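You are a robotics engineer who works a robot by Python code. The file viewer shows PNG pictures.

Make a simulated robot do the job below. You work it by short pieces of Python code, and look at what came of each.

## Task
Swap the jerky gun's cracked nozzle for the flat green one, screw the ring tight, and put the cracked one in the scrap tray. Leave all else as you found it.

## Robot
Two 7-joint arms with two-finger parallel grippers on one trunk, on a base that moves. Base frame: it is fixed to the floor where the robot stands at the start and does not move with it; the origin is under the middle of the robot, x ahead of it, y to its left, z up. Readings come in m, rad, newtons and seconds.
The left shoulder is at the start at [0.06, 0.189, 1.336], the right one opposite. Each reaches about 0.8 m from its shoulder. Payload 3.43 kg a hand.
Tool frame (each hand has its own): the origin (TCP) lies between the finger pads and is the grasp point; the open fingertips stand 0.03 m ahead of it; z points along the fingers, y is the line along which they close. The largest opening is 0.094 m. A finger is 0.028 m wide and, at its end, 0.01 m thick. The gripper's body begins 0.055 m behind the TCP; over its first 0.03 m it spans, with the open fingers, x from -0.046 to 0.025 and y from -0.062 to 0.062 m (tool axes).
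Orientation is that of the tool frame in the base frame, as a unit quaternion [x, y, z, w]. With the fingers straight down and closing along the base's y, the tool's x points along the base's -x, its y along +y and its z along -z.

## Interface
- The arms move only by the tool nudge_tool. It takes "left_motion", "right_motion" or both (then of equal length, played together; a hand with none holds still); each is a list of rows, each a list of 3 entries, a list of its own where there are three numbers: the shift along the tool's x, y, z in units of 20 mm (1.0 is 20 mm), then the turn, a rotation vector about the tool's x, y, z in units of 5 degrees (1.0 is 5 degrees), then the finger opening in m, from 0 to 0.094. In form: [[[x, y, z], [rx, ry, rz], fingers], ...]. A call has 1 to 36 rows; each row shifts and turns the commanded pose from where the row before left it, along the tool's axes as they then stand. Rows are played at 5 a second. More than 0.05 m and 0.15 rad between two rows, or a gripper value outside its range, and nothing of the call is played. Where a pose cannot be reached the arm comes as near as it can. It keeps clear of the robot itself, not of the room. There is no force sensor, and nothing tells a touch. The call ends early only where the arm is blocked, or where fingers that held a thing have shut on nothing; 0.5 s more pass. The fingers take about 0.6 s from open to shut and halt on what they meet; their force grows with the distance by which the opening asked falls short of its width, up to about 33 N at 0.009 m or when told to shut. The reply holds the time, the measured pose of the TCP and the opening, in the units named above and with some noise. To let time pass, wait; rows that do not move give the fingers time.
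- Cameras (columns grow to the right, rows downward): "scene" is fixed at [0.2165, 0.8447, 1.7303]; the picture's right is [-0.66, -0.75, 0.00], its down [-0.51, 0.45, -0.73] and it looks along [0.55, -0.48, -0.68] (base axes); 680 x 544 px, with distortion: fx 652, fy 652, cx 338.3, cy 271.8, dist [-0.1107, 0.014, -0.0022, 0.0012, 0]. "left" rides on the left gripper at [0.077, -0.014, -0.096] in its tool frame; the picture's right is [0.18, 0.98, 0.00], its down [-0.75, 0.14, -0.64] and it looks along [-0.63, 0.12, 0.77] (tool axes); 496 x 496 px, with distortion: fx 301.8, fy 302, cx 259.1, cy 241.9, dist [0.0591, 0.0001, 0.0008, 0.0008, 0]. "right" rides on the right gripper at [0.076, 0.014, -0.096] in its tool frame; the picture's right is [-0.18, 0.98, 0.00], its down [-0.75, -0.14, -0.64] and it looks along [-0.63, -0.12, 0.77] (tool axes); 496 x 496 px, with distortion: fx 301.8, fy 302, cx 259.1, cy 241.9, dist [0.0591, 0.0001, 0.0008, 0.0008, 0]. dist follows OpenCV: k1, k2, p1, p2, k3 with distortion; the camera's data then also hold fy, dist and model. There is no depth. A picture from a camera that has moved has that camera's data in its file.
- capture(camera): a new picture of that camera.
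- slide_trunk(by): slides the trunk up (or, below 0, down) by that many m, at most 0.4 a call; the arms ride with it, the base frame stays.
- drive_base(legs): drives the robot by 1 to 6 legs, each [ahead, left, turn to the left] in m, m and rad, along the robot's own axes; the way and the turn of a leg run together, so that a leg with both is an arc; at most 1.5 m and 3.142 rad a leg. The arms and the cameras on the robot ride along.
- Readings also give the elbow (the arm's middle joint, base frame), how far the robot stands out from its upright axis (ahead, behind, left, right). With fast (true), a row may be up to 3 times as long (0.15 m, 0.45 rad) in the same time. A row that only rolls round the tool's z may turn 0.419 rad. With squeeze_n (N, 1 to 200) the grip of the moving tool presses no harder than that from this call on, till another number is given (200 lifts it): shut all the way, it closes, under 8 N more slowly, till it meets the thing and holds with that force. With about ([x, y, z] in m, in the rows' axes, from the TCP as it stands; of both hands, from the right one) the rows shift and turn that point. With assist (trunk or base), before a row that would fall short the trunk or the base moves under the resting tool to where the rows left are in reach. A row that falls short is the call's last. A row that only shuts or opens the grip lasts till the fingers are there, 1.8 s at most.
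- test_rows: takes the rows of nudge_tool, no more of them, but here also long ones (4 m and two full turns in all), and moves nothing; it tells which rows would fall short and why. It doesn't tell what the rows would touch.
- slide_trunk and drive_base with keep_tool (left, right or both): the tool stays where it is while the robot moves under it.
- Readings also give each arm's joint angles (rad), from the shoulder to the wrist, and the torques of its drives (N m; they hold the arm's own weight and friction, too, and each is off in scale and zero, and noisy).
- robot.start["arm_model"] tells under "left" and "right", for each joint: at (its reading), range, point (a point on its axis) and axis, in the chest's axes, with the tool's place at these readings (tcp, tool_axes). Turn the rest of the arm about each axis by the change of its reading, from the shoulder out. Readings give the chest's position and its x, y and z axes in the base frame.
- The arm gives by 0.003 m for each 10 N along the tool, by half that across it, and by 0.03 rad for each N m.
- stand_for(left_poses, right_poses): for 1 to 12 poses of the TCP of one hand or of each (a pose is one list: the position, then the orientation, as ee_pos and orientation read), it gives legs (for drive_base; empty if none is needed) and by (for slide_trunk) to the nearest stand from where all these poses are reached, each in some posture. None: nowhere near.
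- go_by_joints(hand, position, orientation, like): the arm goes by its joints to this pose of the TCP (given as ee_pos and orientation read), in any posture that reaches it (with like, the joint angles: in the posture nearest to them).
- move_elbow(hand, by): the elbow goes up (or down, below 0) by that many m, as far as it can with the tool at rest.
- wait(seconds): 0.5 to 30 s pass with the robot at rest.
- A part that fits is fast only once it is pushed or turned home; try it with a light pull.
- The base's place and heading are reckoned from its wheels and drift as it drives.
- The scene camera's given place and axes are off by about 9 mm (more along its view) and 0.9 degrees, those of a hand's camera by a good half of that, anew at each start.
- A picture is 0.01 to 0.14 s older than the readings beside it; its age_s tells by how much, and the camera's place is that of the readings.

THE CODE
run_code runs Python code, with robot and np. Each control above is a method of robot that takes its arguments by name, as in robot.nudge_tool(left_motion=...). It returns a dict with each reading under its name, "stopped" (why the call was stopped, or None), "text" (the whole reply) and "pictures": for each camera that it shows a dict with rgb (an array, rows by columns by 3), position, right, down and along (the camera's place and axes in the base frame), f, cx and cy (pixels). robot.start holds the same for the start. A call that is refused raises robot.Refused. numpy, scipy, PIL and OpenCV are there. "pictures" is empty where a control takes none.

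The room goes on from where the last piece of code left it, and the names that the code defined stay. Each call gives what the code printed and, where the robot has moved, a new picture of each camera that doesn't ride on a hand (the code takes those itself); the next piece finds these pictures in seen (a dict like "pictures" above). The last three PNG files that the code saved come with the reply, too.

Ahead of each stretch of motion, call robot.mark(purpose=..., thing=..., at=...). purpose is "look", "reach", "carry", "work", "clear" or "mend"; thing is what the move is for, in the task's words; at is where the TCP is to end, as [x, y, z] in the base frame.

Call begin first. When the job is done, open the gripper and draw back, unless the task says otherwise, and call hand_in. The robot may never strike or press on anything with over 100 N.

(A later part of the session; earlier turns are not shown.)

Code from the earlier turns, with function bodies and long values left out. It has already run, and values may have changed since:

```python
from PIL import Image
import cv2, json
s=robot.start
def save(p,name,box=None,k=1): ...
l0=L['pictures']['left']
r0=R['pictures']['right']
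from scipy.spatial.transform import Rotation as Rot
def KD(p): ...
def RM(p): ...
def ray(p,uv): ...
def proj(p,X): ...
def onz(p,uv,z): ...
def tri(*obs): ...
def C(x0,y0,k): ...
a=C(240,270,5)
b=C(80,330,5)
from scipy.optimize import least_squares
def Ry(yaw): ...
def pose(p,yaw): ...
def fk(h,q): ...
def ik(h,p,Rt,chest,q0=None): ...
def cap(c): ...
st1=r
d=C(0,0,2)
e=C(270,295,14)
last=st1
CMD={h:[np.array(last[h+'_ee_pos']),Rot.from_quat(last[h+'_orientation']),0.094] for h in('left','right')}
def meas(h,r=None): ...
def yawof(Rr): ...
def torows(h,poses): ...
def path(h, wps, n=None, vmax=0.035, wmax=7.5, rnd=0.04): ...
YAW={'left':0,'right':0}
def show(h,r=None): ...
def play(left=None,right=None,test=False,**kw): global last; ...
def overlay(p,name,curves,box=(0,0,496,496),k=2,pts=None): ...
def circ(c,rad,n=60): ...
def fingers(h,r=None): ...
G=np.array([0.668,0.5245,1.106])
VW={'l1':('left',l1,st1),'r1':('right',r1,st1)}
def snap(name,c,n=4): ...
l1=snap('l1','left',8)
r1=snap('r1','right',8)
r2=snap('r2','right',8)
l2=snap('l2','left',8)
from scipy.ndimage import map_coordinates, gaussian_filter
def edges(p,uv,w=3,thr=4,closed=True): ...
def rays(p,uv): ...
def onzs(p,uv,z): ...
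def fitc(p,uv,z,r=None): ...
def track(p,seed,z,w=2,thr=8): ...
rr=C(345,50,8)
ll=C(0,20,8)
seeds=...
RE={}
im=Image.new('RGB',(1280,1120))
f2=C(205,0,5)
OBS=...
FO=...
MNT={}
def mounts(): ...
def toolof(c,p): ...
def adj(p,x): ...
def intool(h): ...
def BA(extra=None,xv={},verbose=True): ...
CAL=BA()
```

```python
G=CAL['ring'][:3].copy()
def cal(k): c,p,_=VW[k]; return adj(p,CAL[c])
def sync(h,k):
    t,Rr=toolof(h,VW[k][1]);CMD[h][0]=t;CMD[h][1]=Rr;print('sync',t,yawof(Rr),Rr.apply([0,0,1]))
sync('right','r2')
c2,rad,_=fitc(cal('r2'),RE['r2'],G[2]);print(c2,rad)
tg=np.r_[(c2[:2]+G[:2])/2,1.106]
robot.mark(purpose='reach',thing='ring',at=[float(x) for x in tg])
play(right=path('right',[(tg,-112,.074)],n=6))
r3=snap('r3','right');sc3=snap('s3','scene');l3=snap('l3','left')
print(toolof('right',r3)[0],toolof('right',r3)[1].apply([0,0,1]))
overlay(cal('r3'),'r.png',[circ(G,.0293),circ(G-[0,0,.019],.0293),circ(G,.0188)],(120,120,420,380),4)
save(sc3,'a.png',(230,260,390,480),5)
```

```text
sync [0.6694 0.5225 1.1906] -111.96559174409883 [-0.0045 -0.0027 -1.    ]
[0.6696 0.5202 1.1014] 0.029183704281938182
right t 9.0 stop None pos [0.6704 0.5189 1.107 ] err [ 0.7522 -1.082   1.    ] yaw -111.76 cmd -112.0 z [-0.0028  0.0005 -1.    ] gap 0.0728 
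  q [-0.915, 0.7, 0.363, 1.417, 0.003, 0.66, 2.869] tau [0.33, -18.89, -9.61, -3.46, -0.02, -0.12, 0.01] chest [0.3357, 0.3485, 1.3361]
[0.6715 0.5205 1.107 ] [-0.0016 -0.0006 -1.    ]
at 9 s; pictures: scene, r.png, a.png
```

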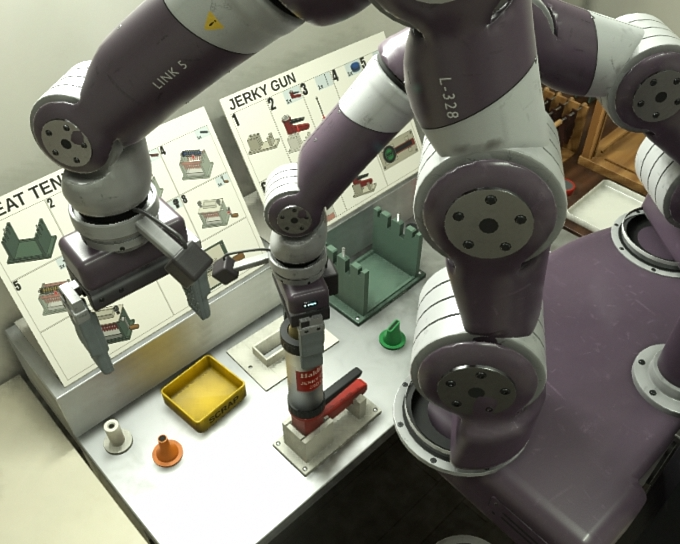

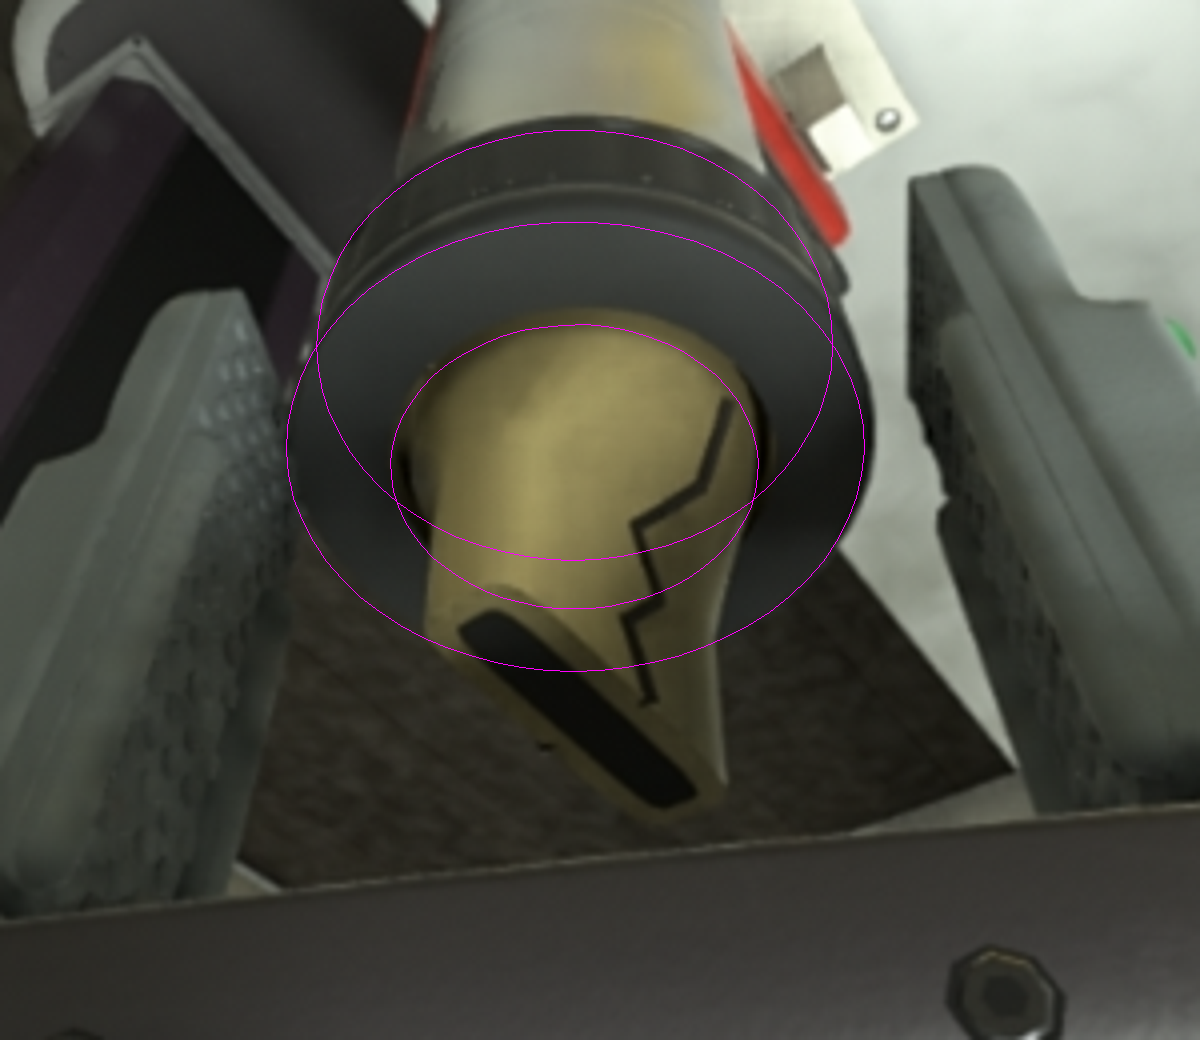

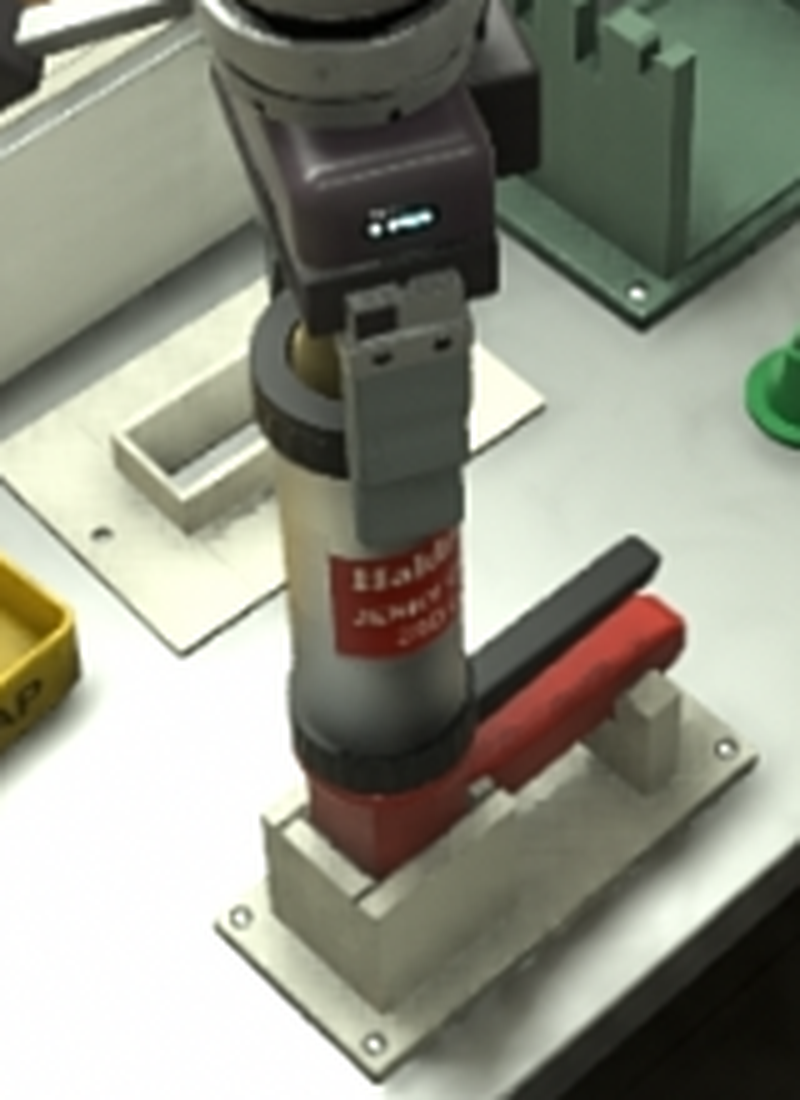

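```python
f3=C(120,120,4)
c,rad,E=track(r3,[f3(875,425),f3(580,203),f3(296,430),f3(845,535),f3(400,258),f3(780,260)],1.106,w=1.5,thr=3);RE['r3']=E;print(len(E))
OBS['r3']=dict(slot=f3(573,706),BR=f3(888,119),c1=f3(728,398),c2=f3(704,487),c3=f3(634,525),c4=f3(660,600),c5=f3(624,620))
OBS['r2'].update(c1=f2(432,690),c2=f2(409,761),c3=f2(354,782),c4=f2(375,835),c5=f2(345,826))
CAL=BA();G=CAL['ring'][:3].copy();RR=CAL['ring'][3]
def camtool(h,p):
    q=adj(intool(h),CAL[h]);q['rgb']=p['rgb'];return q
def circ_in_tool(h,p,E,rad):
    q=camtool(h,p)
    o=least_squares(lambda v:(np.linalg.norm(onzs(q,E,v[2])[:,:2]-v[:2],axis=1)-rad)*1000,[0,0,.01],loss='cauchy',f_scale=.25,x_scale=1e-3);return o.x
ct=circ_in_tool('right',r3,E,RR);print('ring in tool',ct)
for z in(.005,.006,.007):print(fitc(camtool('right',r3),E,z)[:2])
tt,Rr=toolof('right',adj(r3,CAL['vr3']));print(tt,Rr.inv().apply(G-tt))
overlay(camtool('right',r3),'r.png',[circ(ct,RR),circ(ct+[0,0,.019],RR),circ(ct,.0188)],(120,120,420,380),4,E)
```

```text
64
left [-0.0028 -0.0024 -0.0016 -0.0087 -0.0004  0.0085] [0.33   0.564  0.969  2.059  2.0619 1.7256]
right [-0.0026 -0.0042  0.0035 -0.0035 -0.0044 -0.0041] [0.2487 0.5374 0.9219 1.5944 1.7035 1.5857]
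scene [ 0.0019  0.007  -0.0191  0.0024 -0.0083 -0.005 ] [1.6586 2.1946 3.1381 2.838  2.3332 2.6211]
pBL [0.7001 0.5599 0.8316] [0.708  0.7296 2.4844]
pBR [0.7109 0.4006 0.8305] [0.6975 0.9485 2.6853]
pFL [0.6365 0.5557 0.8307] [0.6394 0.6546 2.2253]
pFR [0.6468 0.397  0.831 ] [0.759  0.9382 2.5521]
pc1 [0.6877 0.5216 1.1034] [0.4387 0.7331 1.4454]
pc2 [0.6825 0.5179 1.1094] [0.4484 0.7155 1.3475]
pc3 [0.6767 0.5213 1.1145] [0.4627 0.6714 1.2919]
pc4 [0.6766 0.517  1.1204] [0.4506 0.668  1.2311]
pc5 [0.6759 0.5226 1.1271] [0.4452 0.6229 1.1856]
pg [0.7421 0.2661 0.8315] [1.6262 1.708  3.824 ]
pgt [0.741  0.2675 0.8707] [1.6002 1.6451 3.5647]
phL [0.8606 0.5021 0.8277] [1.5281 0.9    2.9878]
phR [0.8665 0.3519 0.8261] [1.3869 1.3536 3.1527]
porange [0.7986 0.7069 0.874 ] [1.1422 0.9614 2.4813]
pslot [0.67   0.5207 1.1323] [0.3982 0.4683 1.0348]
pt1 [0.8213 0.2816 0.8334] [1.2597 1.5551 3.0109]
pt2 [0.9282 0.2904 0.8362] [2.2042 1.8058 3.618 ]
pt3 [0.8314 0.1029 0.836 ] [3.6098 4.1836 6.5133]
pwhite [0.8767 0.7579 0.8665] [3.909  1.1999 5.8135]
ring [0.6704 0.5198 1.1011 0.0293] [0.3739 0.4294 1.0465 0.1102]
fing [0.0135 0.0474 0.0296] [0.2017 0.278  0.71  ]
scr [ 0.0244  0.0214  0.0389 -0.0638] [0.7247 0.2863 0.5286 0.9432]
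{'left': 1.15, 'right': 0.99, 'scene': 0.94, 'vl1': 0.26, 'ol1': 0.43, 'el1': 0.26, 'vr1': 0.4, 'or1': 0.49, 'er1': 0.23, 'vr2': 0.66, 'or2': 0.43, 'er2': 0.45, 'vr3': 0.63, 'or3': 0.52, 'er3': 1.03, 'vs1': 0.06, 'os1': 0.4, 'es1': 0.24, 'fright': 0.51, 'fleft': 0.36, 'fp': 0.38}
ring in tool [-0.0005 -0.0003  0.0058]
(array([ 0.0002, -0.0002,  0.005 ]), np.float64(0.029023383489135798))
(array([-0.0006, -0.0003,  0.006 ]), np.float64(0.029329524677320785))
(array([-0.0014, -0.0004,  0.007 ]), np.float64(0.02963565521129445))
[0.6708 0.52   1.107 ] [-0.0004 -0.0003  0.0058]
at 9 s; pictures: r.png
```

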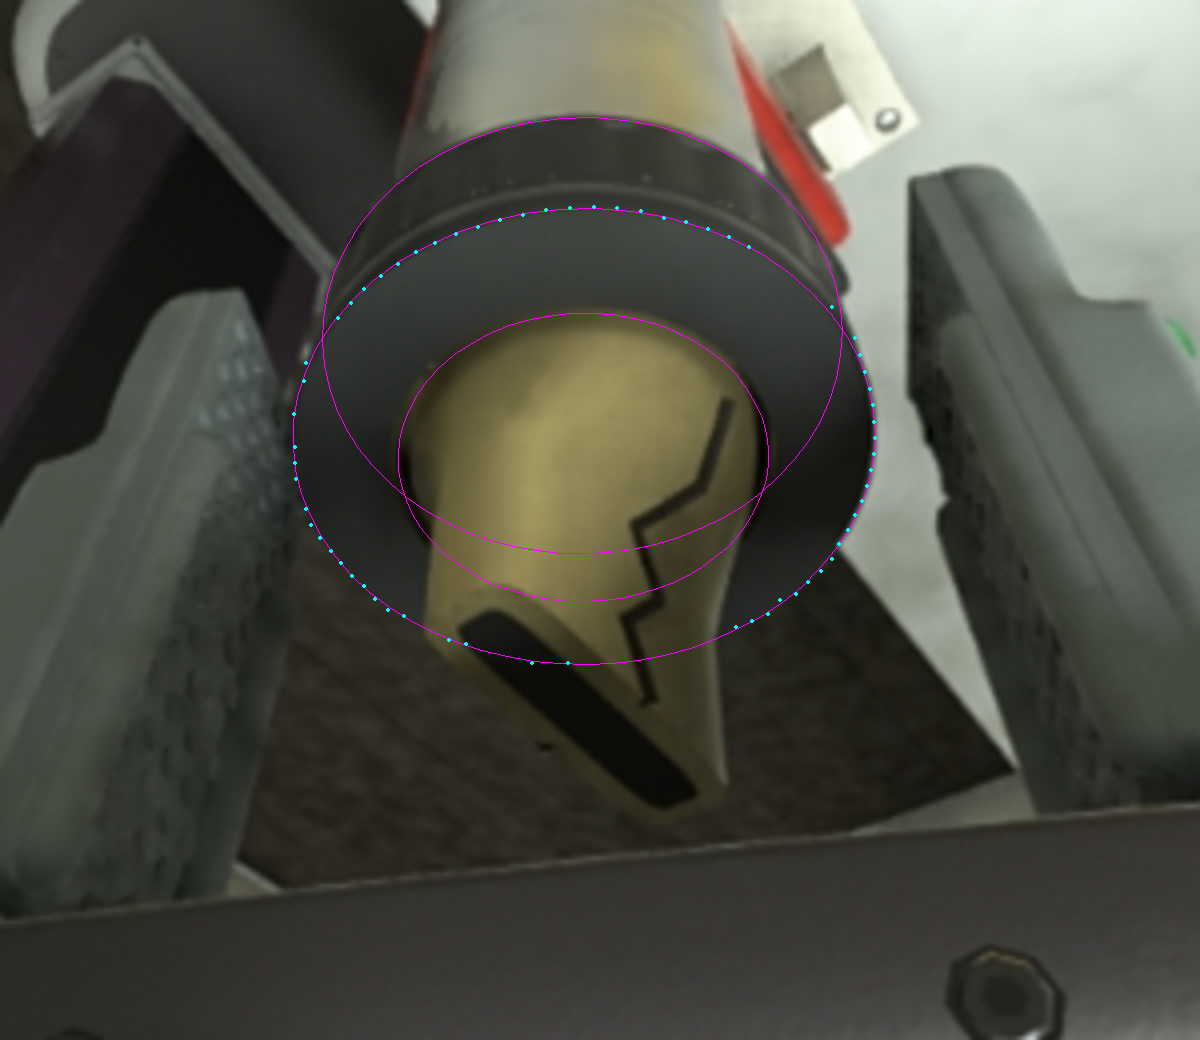

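```python
A0=CMD['right'][0]+CMD['right'][1].apply([-.0004,-.0003,0])
robot.mark(purpose='work',thing='ring',at=[float(x) for x in A0])
pp=[(A0,Ry(-112),.066),(A0,Ry(-112),0.0)]+[(A0,Ry(y),0.0) for y in(-110,-105,-99,-93,-87)]
play(right=pp)
r4=snap('r4','right');sc4=snap('s4','scene');l4=snap('l4','left')
def side(name,items,k=4):
    ims=[Image.fromarray(np.asarray(p['rgb']).astype(np.uint8)).crop(bx) for p,bx in items]
    ims=[i.resize((i.width*k,i.height*k),Image.BICUBIC) for i in ims]
    o=Image.new('RGB',(sum(i.width for i in ims),max(i.height for i in ims)));x=0
    for i in ims:o.paste(i,(x,0));x+=i.width
    o.save(name)
SB=(260,280,390,480)
side('a.png',[(sc3,SB),(sc4,SB)],5);save(r4,'r.png',None,2)
```

```text
right t 11.3 stop None pos [0.6685 0.5192 1.1075] err [-0.7198 -0.5235  1.5   ] yaw -87.16 cmd -87.0 z [-0.0014  0.0014 -1.    ] gap 0.0581 
  q [-0.915, 0.696, 0.367, 1.419, 0.003, 0.66, 2.44] tau [0.22, -16.28, -9.36, -3.66, 0.11, 0.01, -0.03] chest [0.3355, 0.3484, 1.3362]
at 11 s; pictures: scene, a.png, r.png
```

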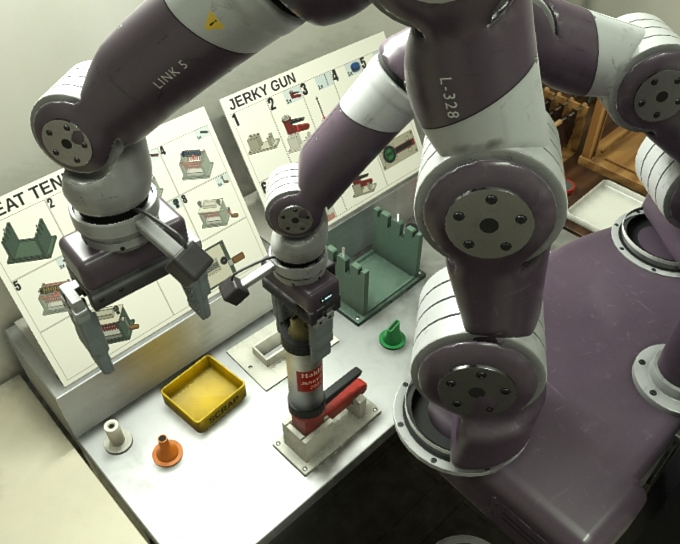

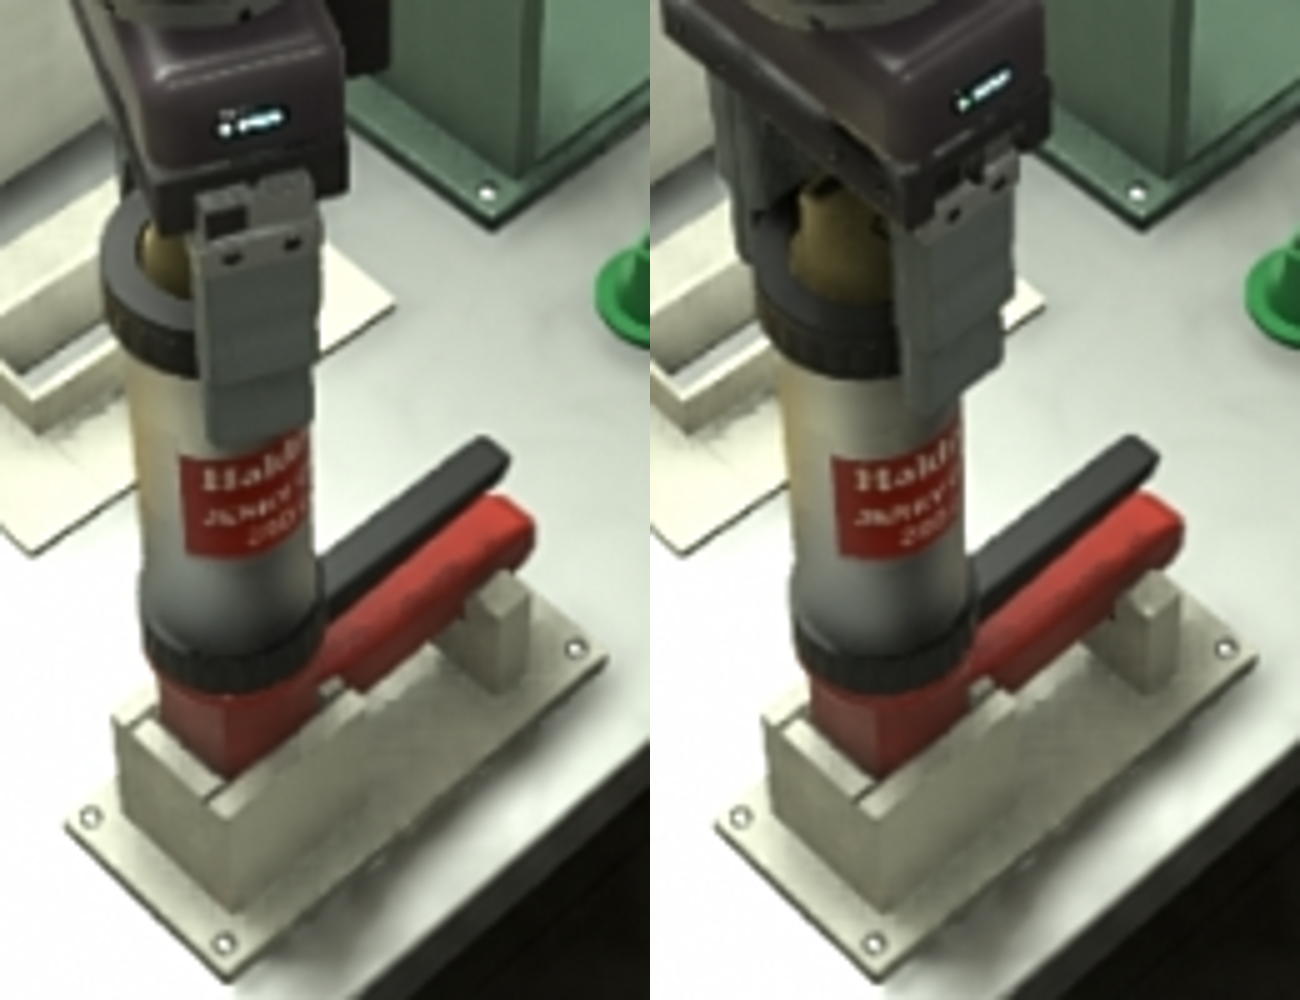

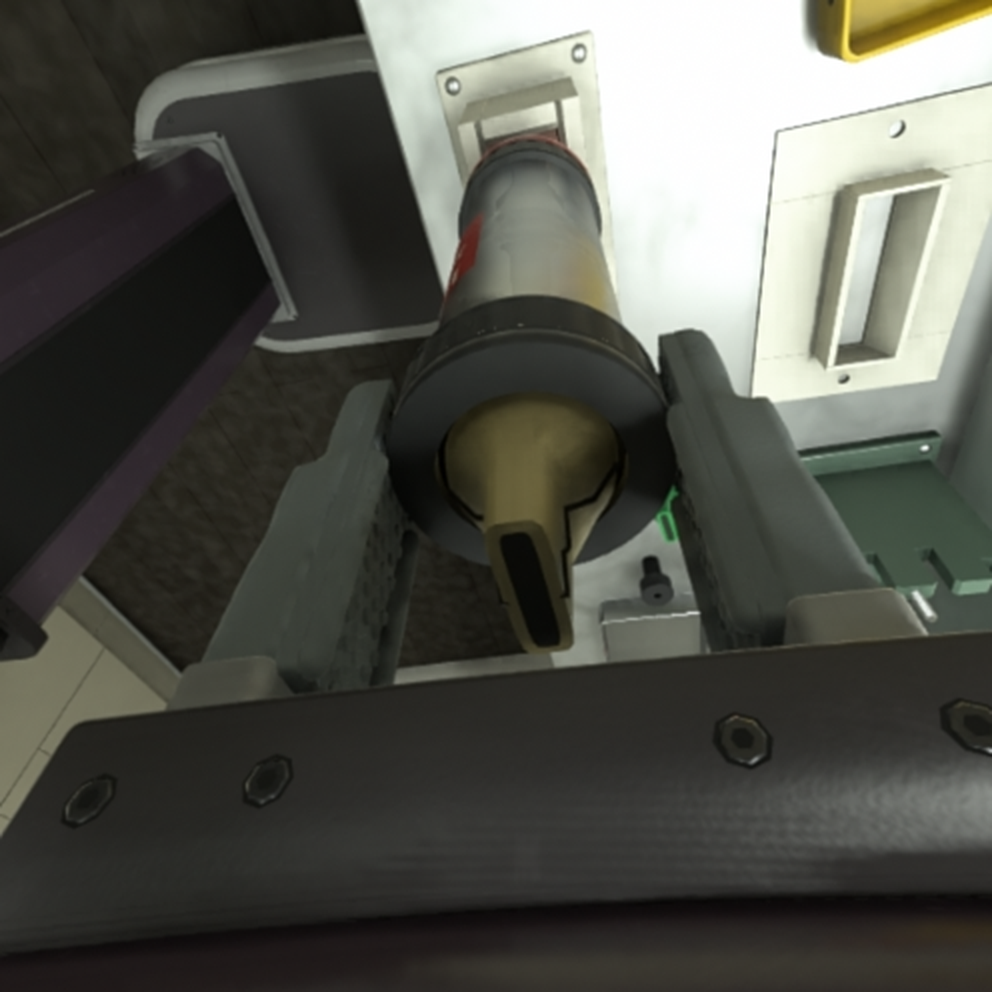

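```python
A1=A0+[.0003,.0002,0]
robot.mark(purpose='work',thing='ring',at=[float(x) for x in A1+[0,0,.0025]])
pp=path('right',[(A1+[0,0,.0025],220,0.0)],wmax=20)
play(right=pp,test=True)
try:
    play(right=pp)
except robot.Refused as ex: print('refused',ex)
r5=snap('r5','right');sc5=snap('s5','scene');l5=snap('l5','left')
side('a.png',[(sc4,SB),(sc5,SB)],5);save(r5,'r.png',None,2)
side('l.png',[(l4,(0,0,170,150)),(l5,(0,0,170,150))],4)
```

```text
18 every row is in reach
right t 15.2 stop None pos [0.6678 0.5194 1.1092] err [-1.7198 -0.5235  0.7   ] yaw -139.76 cmd 220.0 z [ 0.0043  0.0058 -1.    ] gap 0.0577 
  q [-0.916, 0.67, 0.396, 1.412, 0.002, 0.654, -2.923] tau [0.65, -16.48, -8.45, -2.82, -0.18, 0.37, 0.09] chest [0.3355, 0.3489, 1.3362]
at 15 s; pictures: scene, a.png, r.png, l.png
```

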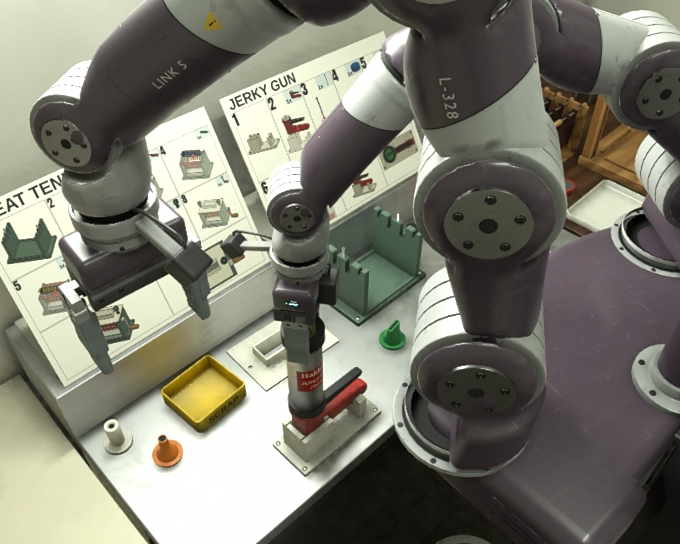

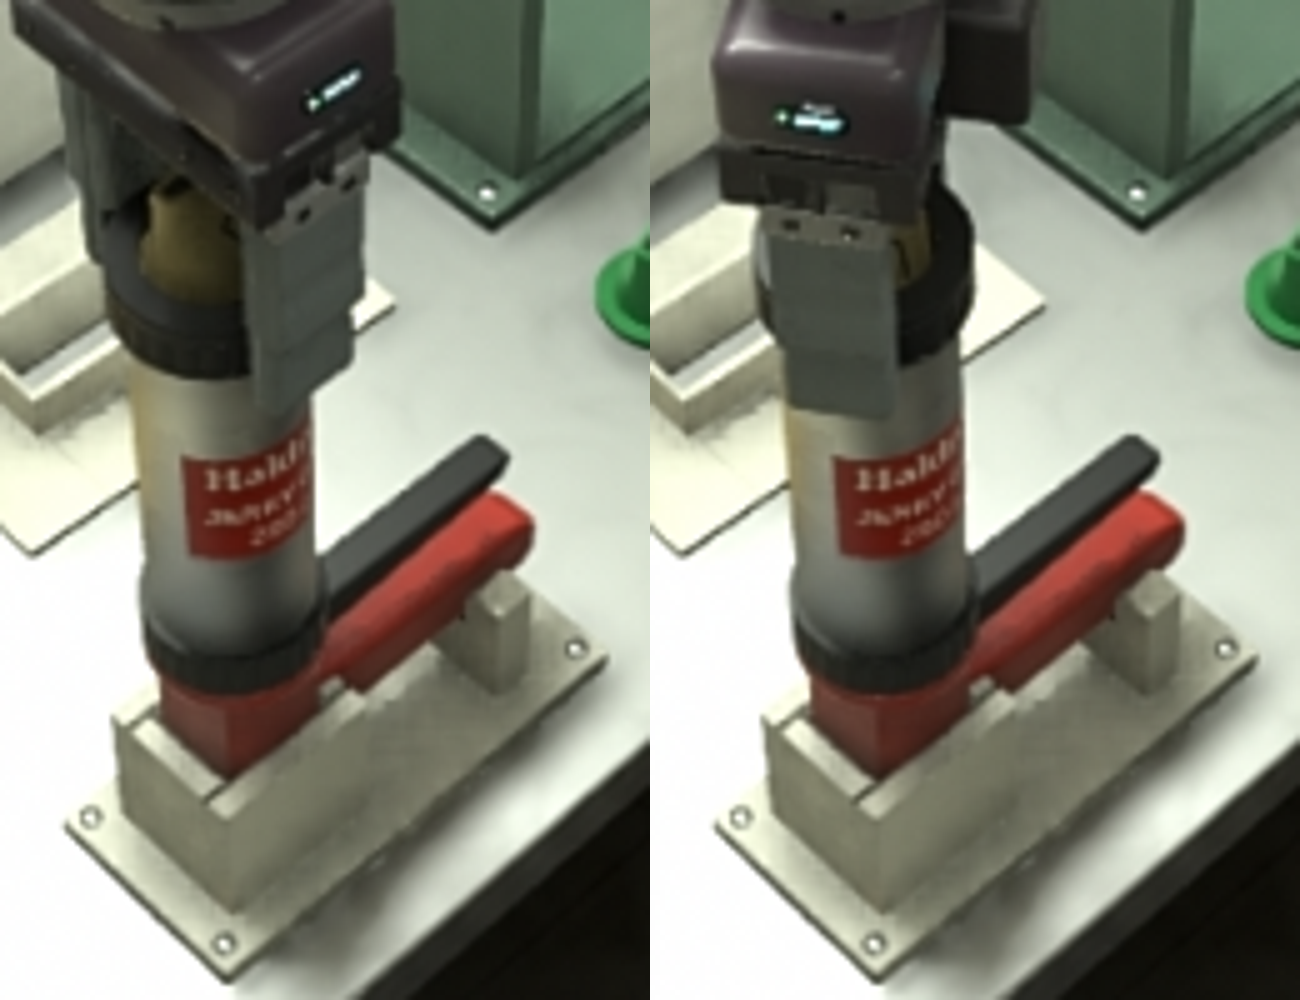

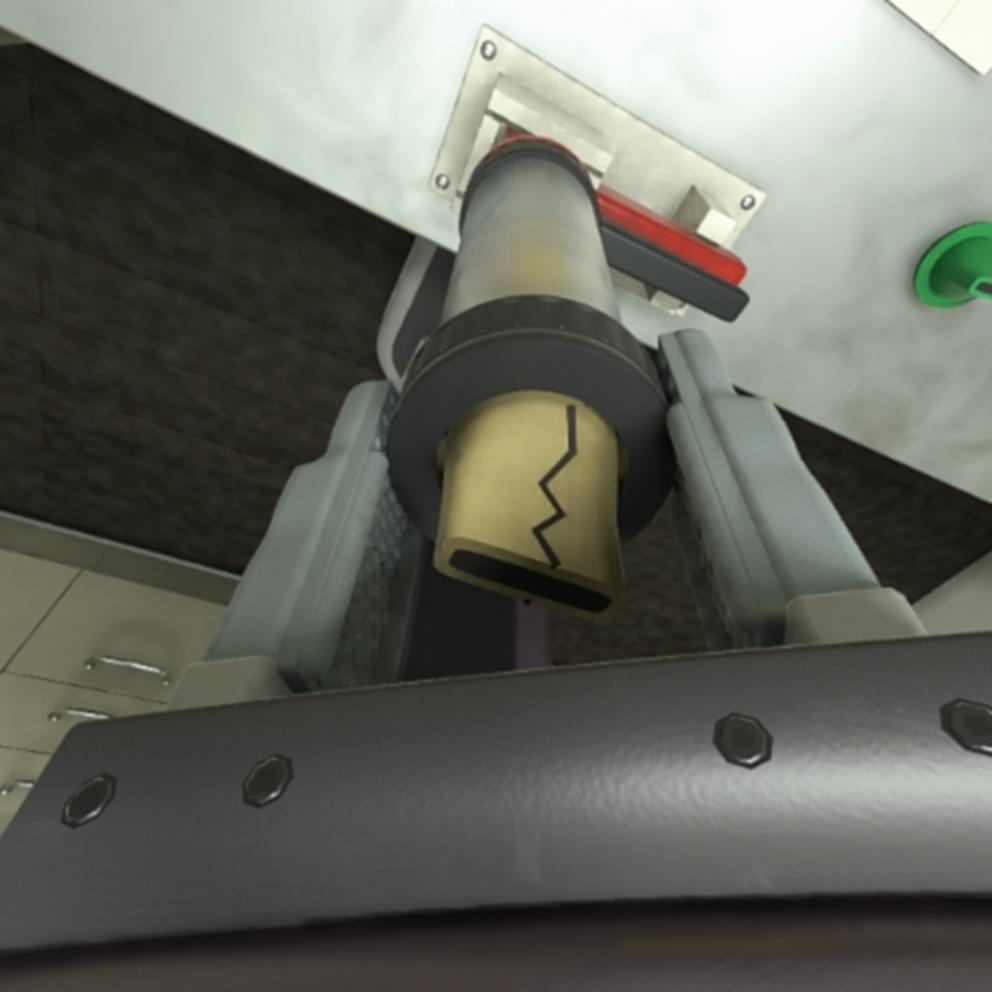

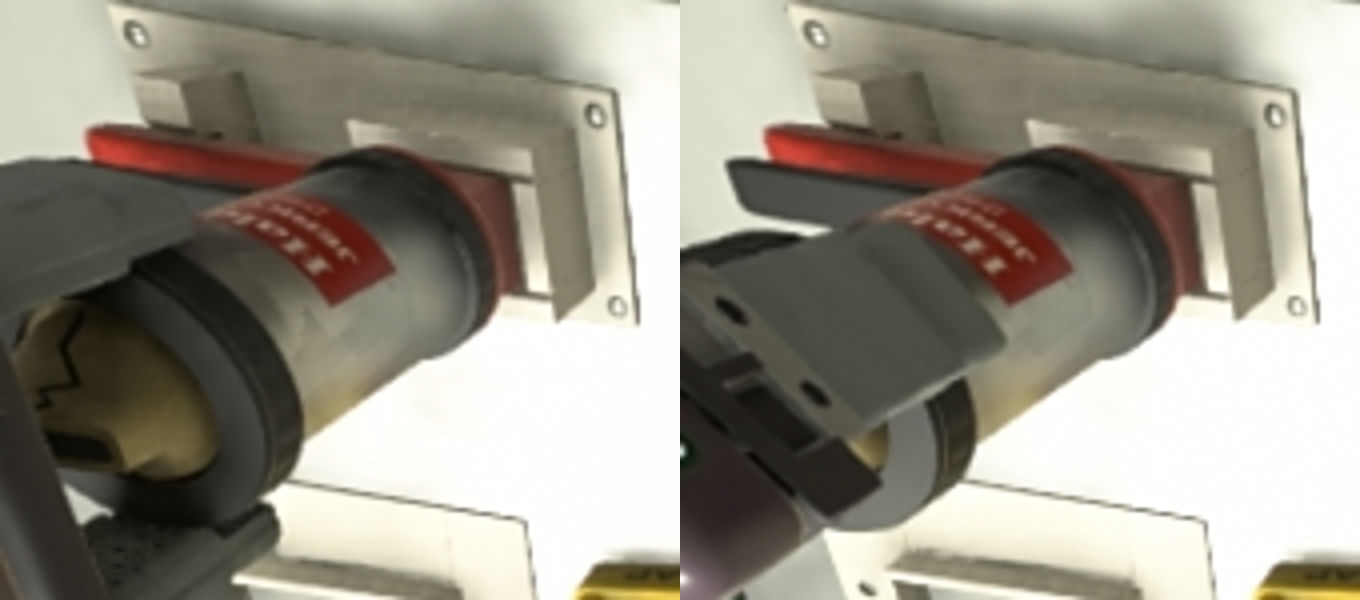

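```python
from scipy import ndimage as ndi
def slot(p,seed,h='right',z=-.026):
    im=np.asarray(p['rgb'],float);x0,y0=int(seed[0])-60,int(seed[1])-60
    g=cv2.resize(im[y0:y0+120,x0:x0+120].mean(2),None,fx=4,fy=4,interpolation=cv2.INTER_CUBIC)
    m=g<g[236:244,236:244].mean()+14
    m=ndi.binary_opening(m,iterations=6);lb,_=ndi.label(m);m=lb==lb[240,240]
    yy,xx=np.nonzero(m);uv=np.c_[x0+(xx+.5)/4-.5,y0+(yy+.5)/4-.5]
    X=onzs(camtool(h,p),uv,z)[:,:2]*1000
    (cx,cy),(w,hh),an=cv2.minAreaRect(X.astype(np.float32))
    if w<hh:w,hh,an=hh,w,an-90
    return np.round([cx,cy,w,hh,an],2)
print(slot(r3,f3(573,706)),slot(r4,d(528,586)),slot(r5,d(528,580)))
def fkp(h,r=None):
    r=r or last;p,R_,_=fk(h,r[h+'_joint angles']);return np.array(r['chest position'])+np.array(r['chest axes']).T@p
for k in('r3','r4','r5'):print(fkp('right',VW[k][2]))
p0=CMD['right'][0].copy()
robot.mark(purpose='work',thing='ring',at=[float(x) for x in p0+[0,0,.004]])
play(right=path('right',[(p0+[0,0,.004],220,0.0)],n=3))
r6=snap('r6','right');sc6=snap('s6','scene');l6=snap('l6','left')
print(slot(r6,d(528,574)),fkp('right'))
side('a.png',[(sc5,SB),(sc6,SB)],5);RB=(170,0,390,330);side('r.png',[(r5,RB),(r6,RB)],3)
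```

```text
[ -0.73  -0.18  27.8    5.41 -25.73] [ 0.76 -0.25 28.28  5.44 -1.63] [  2.54   1.8   23.84   5.31 -53.45]
[0.6692 0.5181 1.1075]
[0.6683 0.517  1.1077]
[0.6679 0.5174 1.1106]
right t 16.2 stop None pos [0.6692 0.5185 1.1115] err [-0.3198 -1.4235 -1.    ] yaw -140.01 cmd 220.0 z [ 0.0024  0.0051 -1.    ] gap 0.0577 
  q [-0.916, 0.667, 0.394, 1.412, 0.0, 0.66, -2.915] tau [0.21, -19.83, -11.52, -5.03, -0.12, 0.19, 0.0] chest [0.336, 0.3487, 1.3361]
[  2.49   1.81  23.71   5.21 -53.77] [0.6686 0.5171 1.1124]
at 16 s; pictures: scene, a.png, r.png
```

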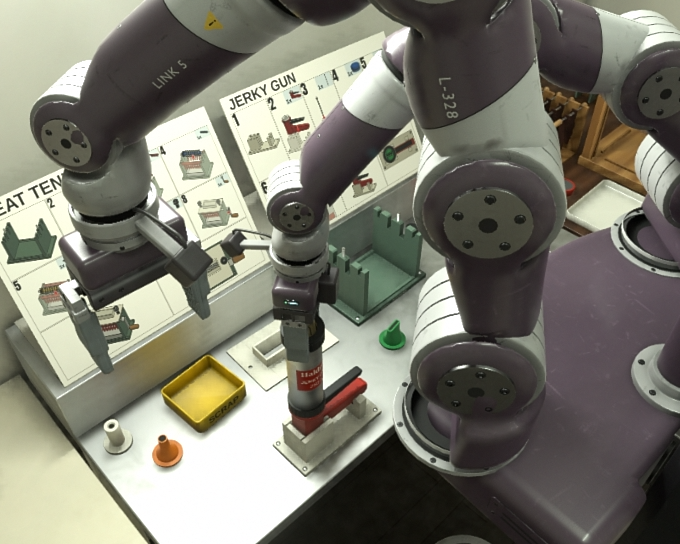

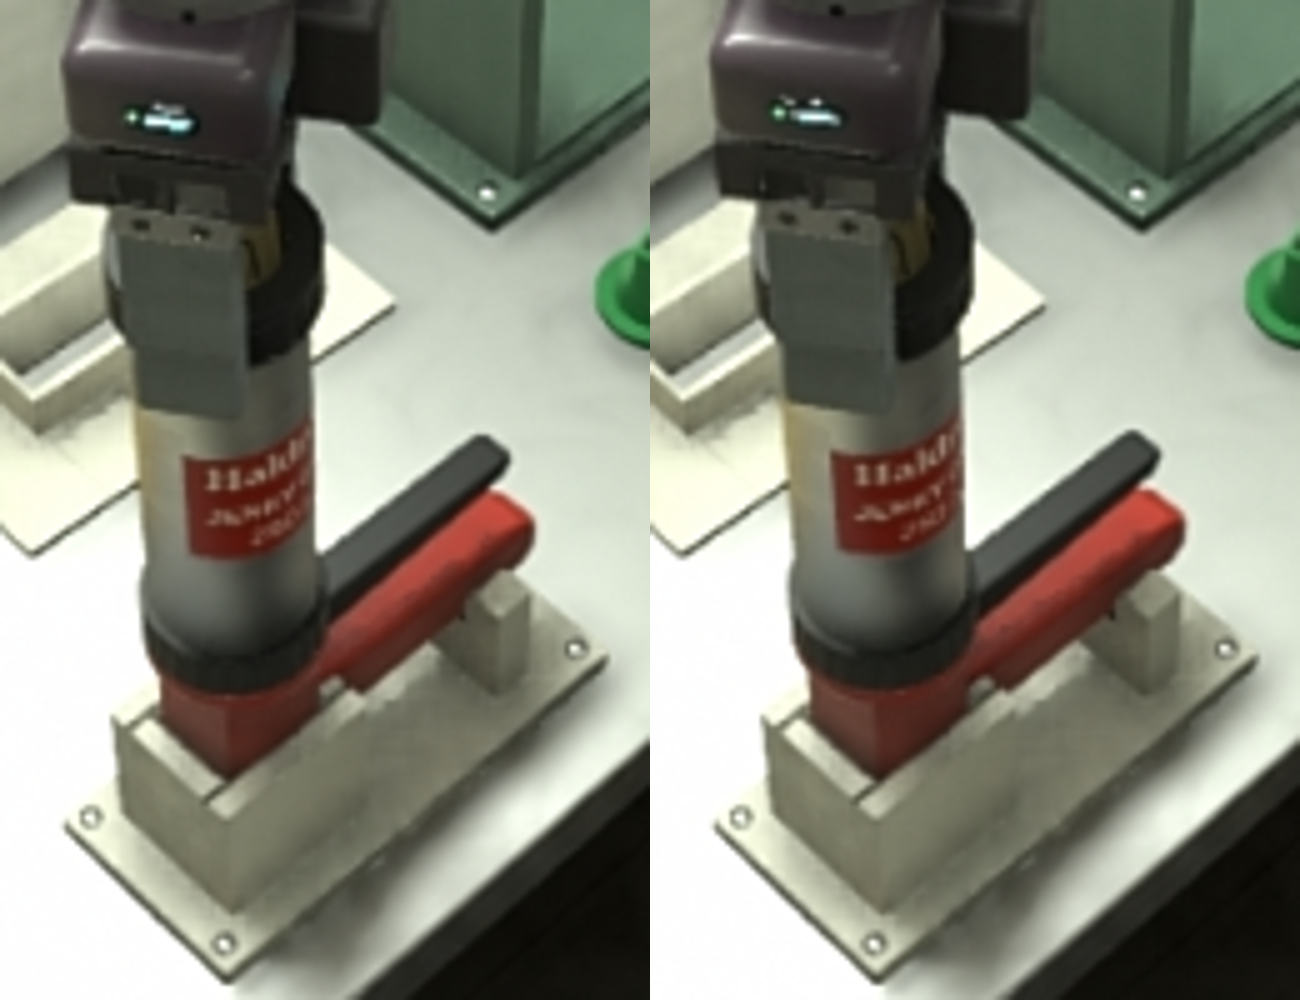

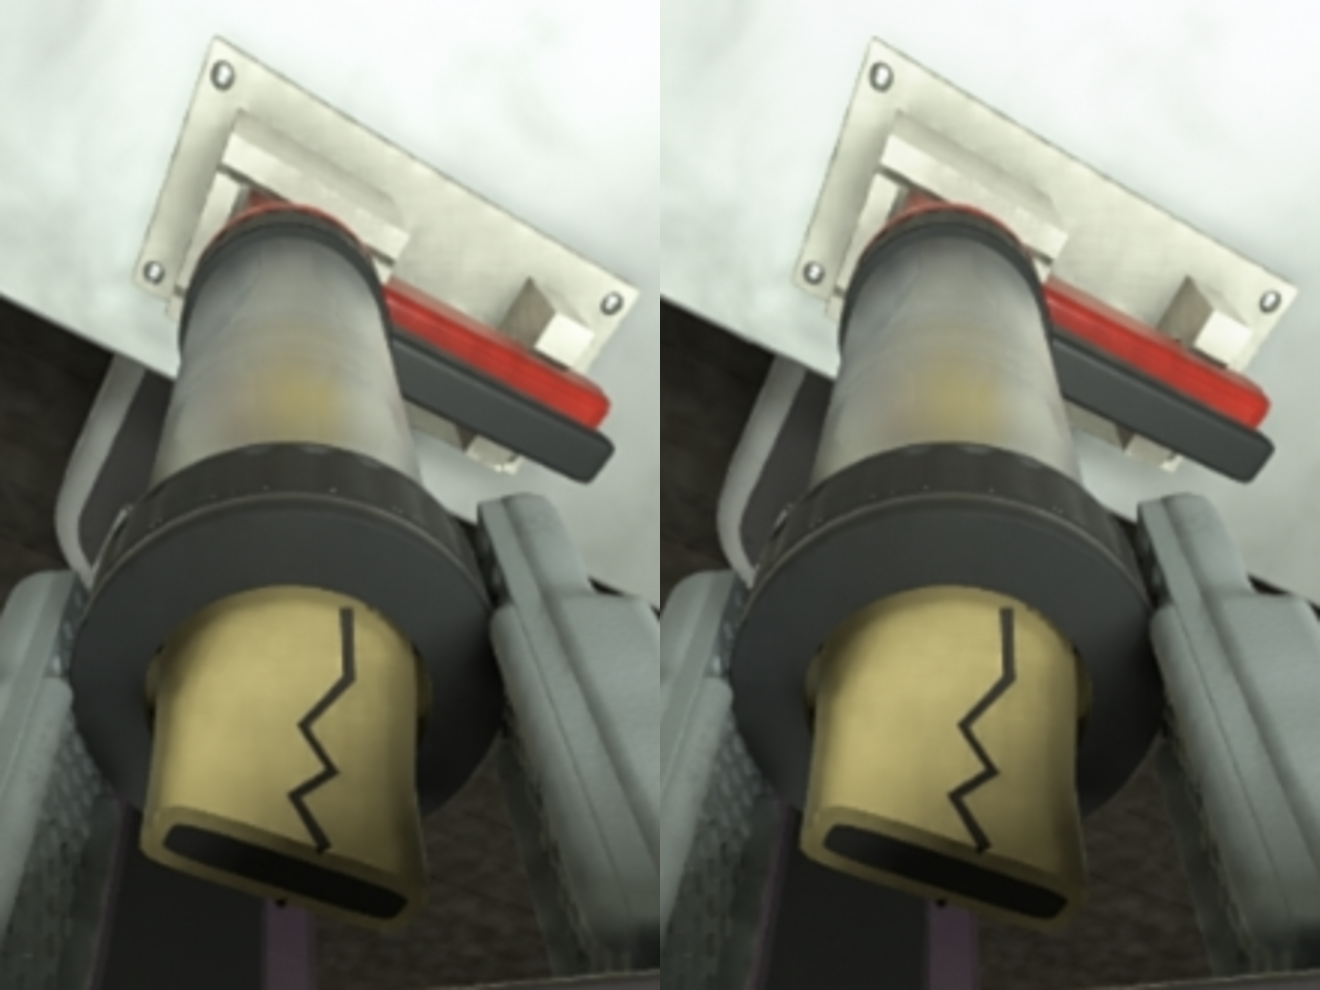

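```python
f5=C(170,0,3)
NP={n:CAL['p'+n]-G for n in('c1','c2','c3','c4','c5','slot')}
def nozpose(o,yaw):
    q=camtool('right',r3)
    f=lambda v:(proj(q,v[:3]+Ry(yaw+v[3]*1000).inv().apply([NP[n] for n in o]))-np.array(list(o.values()))).ravel()
    z=least_squares(f,[0,0,.006,0],x_scale=1e-3);return z.x*1000,np.std(z.fun)
print(nozpose({n:OBS['r3'][n] for n in NP},-112))
print(nozpose(dict(c1=f5(347,608),c2=f5(349,677),c3=f5(302,724),c4=f5(334,772),c5=f5(295,796),slot=f5(285,871)),220))
B0=A0+[0,0,.0025]
robot.mark(purpose='work',thing='ring',at=[float(x) for x in B0])
def chain(h,*fs):
    sv=(list(CMD[h]),YAW[h]);out=[]
    for f in fs:
        x=f() if callable(f) else f
        for _,Rr,_ in x:
            y=yawof(Rr);YAW[h]=y+360*round((YAW[h]-y)/360)
        CMD[h]=list(x[-1]);out+=x
    CMD[h],YAW[h]=sv;return out
pp=chain('right',[(B0+[0,0,.0015],Ry(220),0),(B0,Ry(220),0),(B0,Ry(220),.072)],lambda:path('right',[(B0,-112,.072)],wmax=22.5))
play(right=pp)
r7=snap('r7','right');sc7=snap('s7','scene')
def ringtool(p,guess):
    q=camtool('right',p);c=np.array(guess)
    for w in(3,1.5,1.5):
        E=edges(q,proj(q,circ(c,RR,90)),w,3);c=circ_in_tool('right',p,E,RR)
    return c,E
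c7,E=ringtool(r7,ct);print(c7,len(E),fkp('right'))
for p in(r4,r5):print(ringtool(p,ct+[.0012,0,0])[0])
overlay(camtool('right',r7),'r.png',[circ(c7,RR),circ(c7+[0,0,.019],RR),circ(c7,.0188)],(120,120,420,380),4,E)
side('a.png',[(sc3,SB),(sc7,SB)],5)
```

```text
(array([ 0.155 , -0.4002,  5.3482,  0.9294]), np.float64(0.18656087547395583))
(array([ 0.12  , -0.0365,  8.6047, -0.2185]), np.float64(0.595189664242685))
right t 20.8 stop None pos [0.6679 0.5181 1.1087] err [-1.3198 -1.6235  0.2   ] yaw -112.33 cmd -112.0 z [ 0.0033  0.0022 -1.    ] gap 0.0719 
  q [-0.918, 0.66, 0.421, 1.391, -0.003, 0.667, 2.887] tau [0.03, -18.64, -9.93, -3.68, -0.02, -0.11, 0.03] chest [0.3357, 0.3485, 1.3361]
[0.0013 0.0008 0.0059] 67 [0.6673 0.5165 1.1103]
[0.0022 0.0002 0.0043]
[0.0019 0.0002 0.0051]
at 21 s; pictures: scene, r.png, a.png
```

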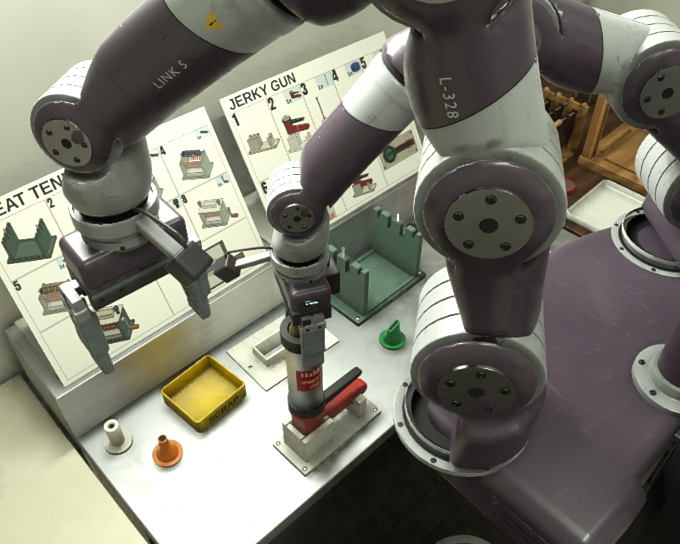

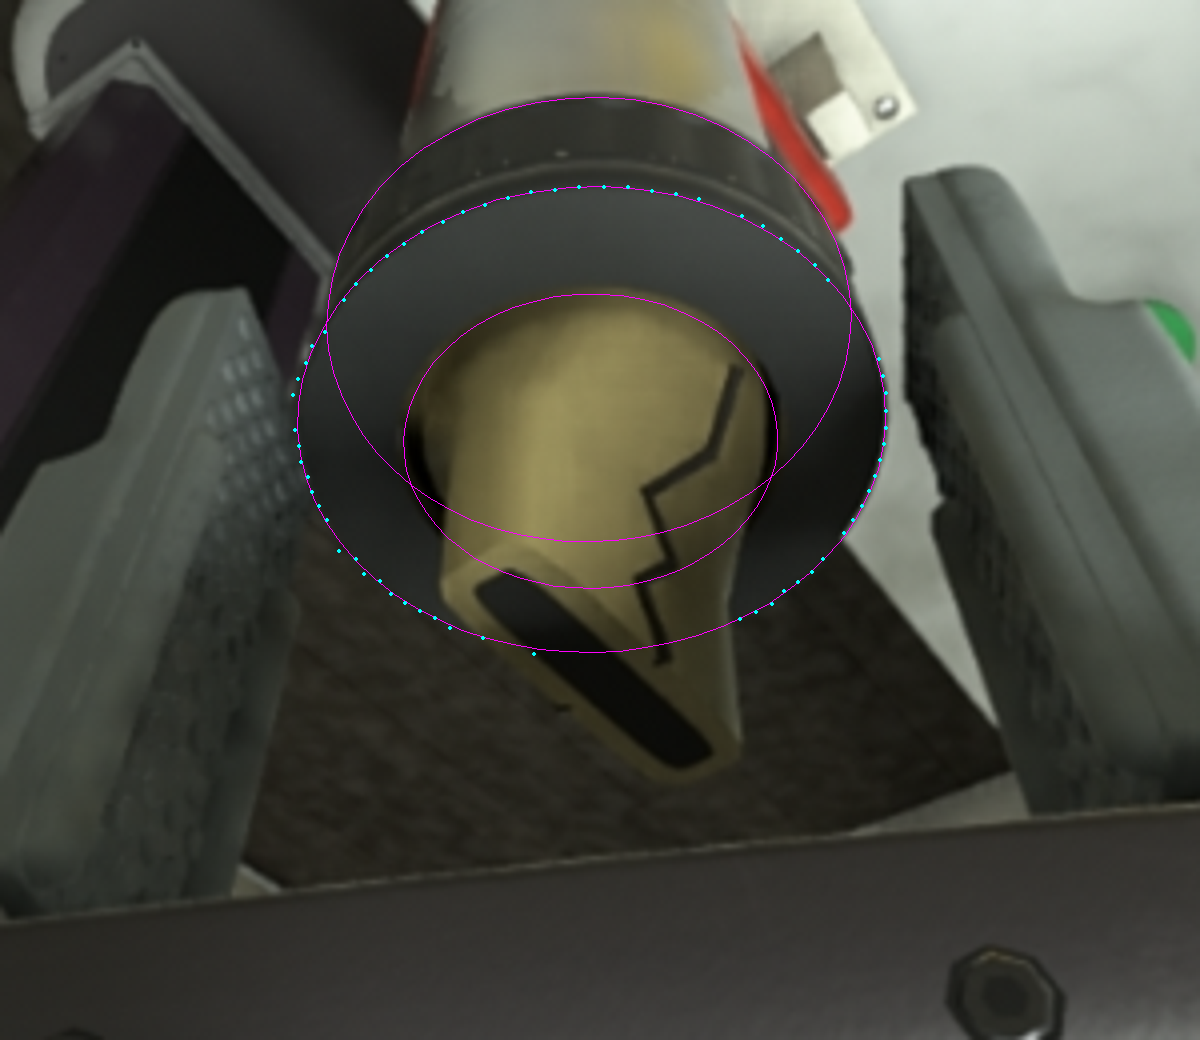

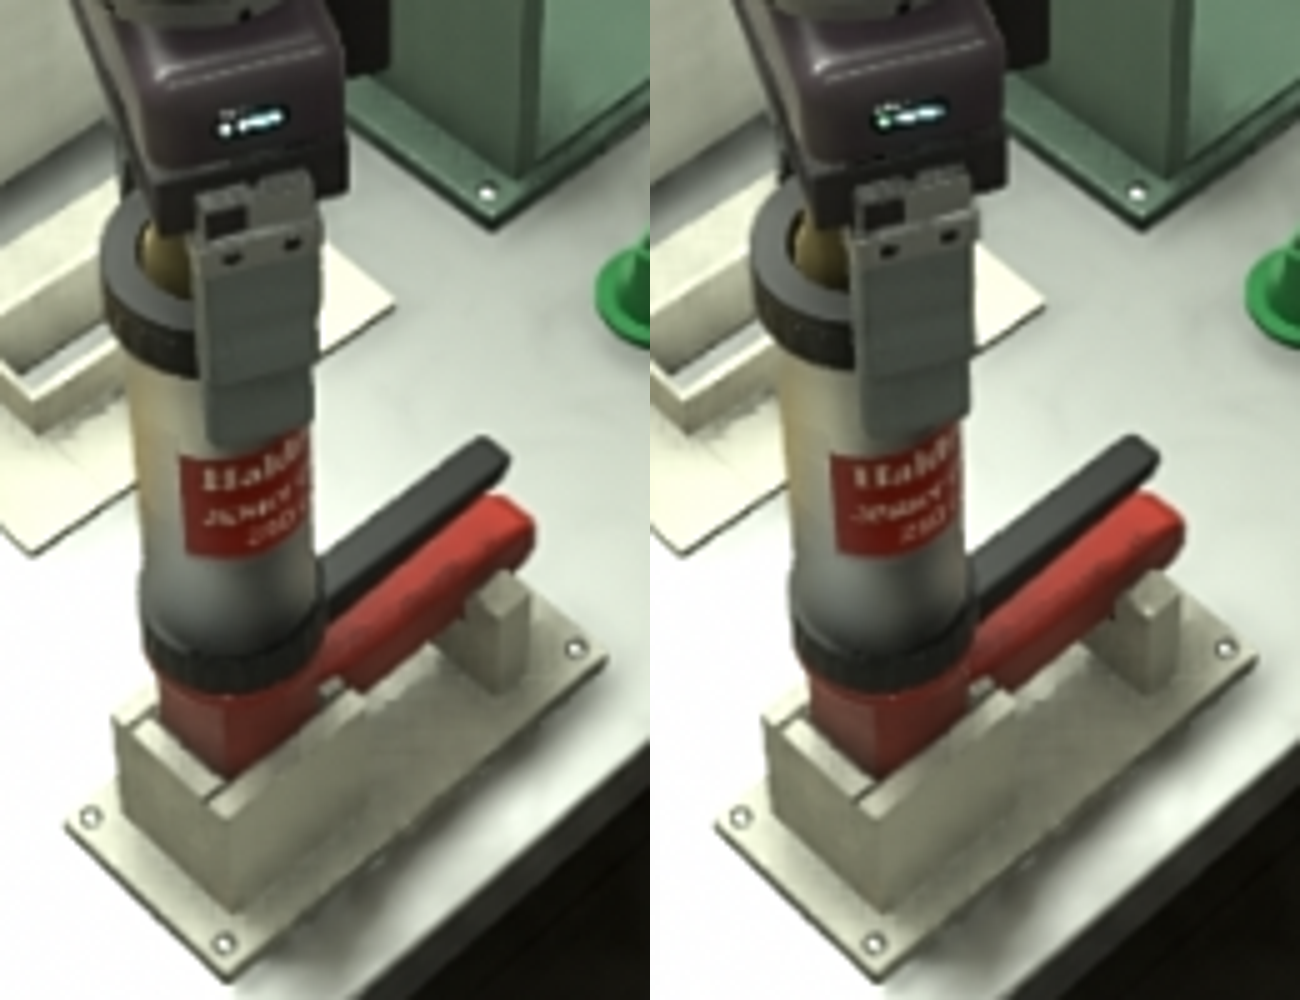

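```python
B1=B0+Ry(-112).apply([.0009,.0006,0]);print(B1)
robot.mark(purpose='work',thing='ring',at=[float(x) for x in B1+[0,0,.006]])
pp=chain('right',[(B1,Ry(-112),.066),(B1,Ry(-112),0)],lambda:path('right',[(B1+[0,0,.0033],220,0)],wmax=20),[(B1+[0,0,.005],Ry(220),0),(B1+[0,0,.0065],Ry(220),0)])
play(right=pp)
r8=snap('r8','right');sc8=snap('s8','scene');l8=snap('l8','left')
print(fkp('right'),ringtool(r8,ct+[.001,0,0])[0])
side('a.png',[(sc5,SB),(sc8,SB)],5);side('r.png',[(r8,RB),(r5,RB)],3)
```

```text
[0.6701 0.5203 1.1085]
right t 26.0 stop None pos [0.6695 0.518  1.1137] err [-0.6133 -2.3332 -1.3   ] yaw -140.27 cmd 220.0 z [-0.0014  0.0038 -1.    ] gap 0.0577 
  q [-0.913, 0.674, 0.365, 1.433, 0.007, 0.665, -2.925] tau [0.23, -20.69, -11.08, -4.77, -0.04, -0.02, 0.06] chest [0.3361, 0.3487, 1.3362]
[0.6685 0.5162 1.1154] [ 0.0014 -0.0002  0.0062]
at 26 s; pictures: scene, a.png, r.png
```

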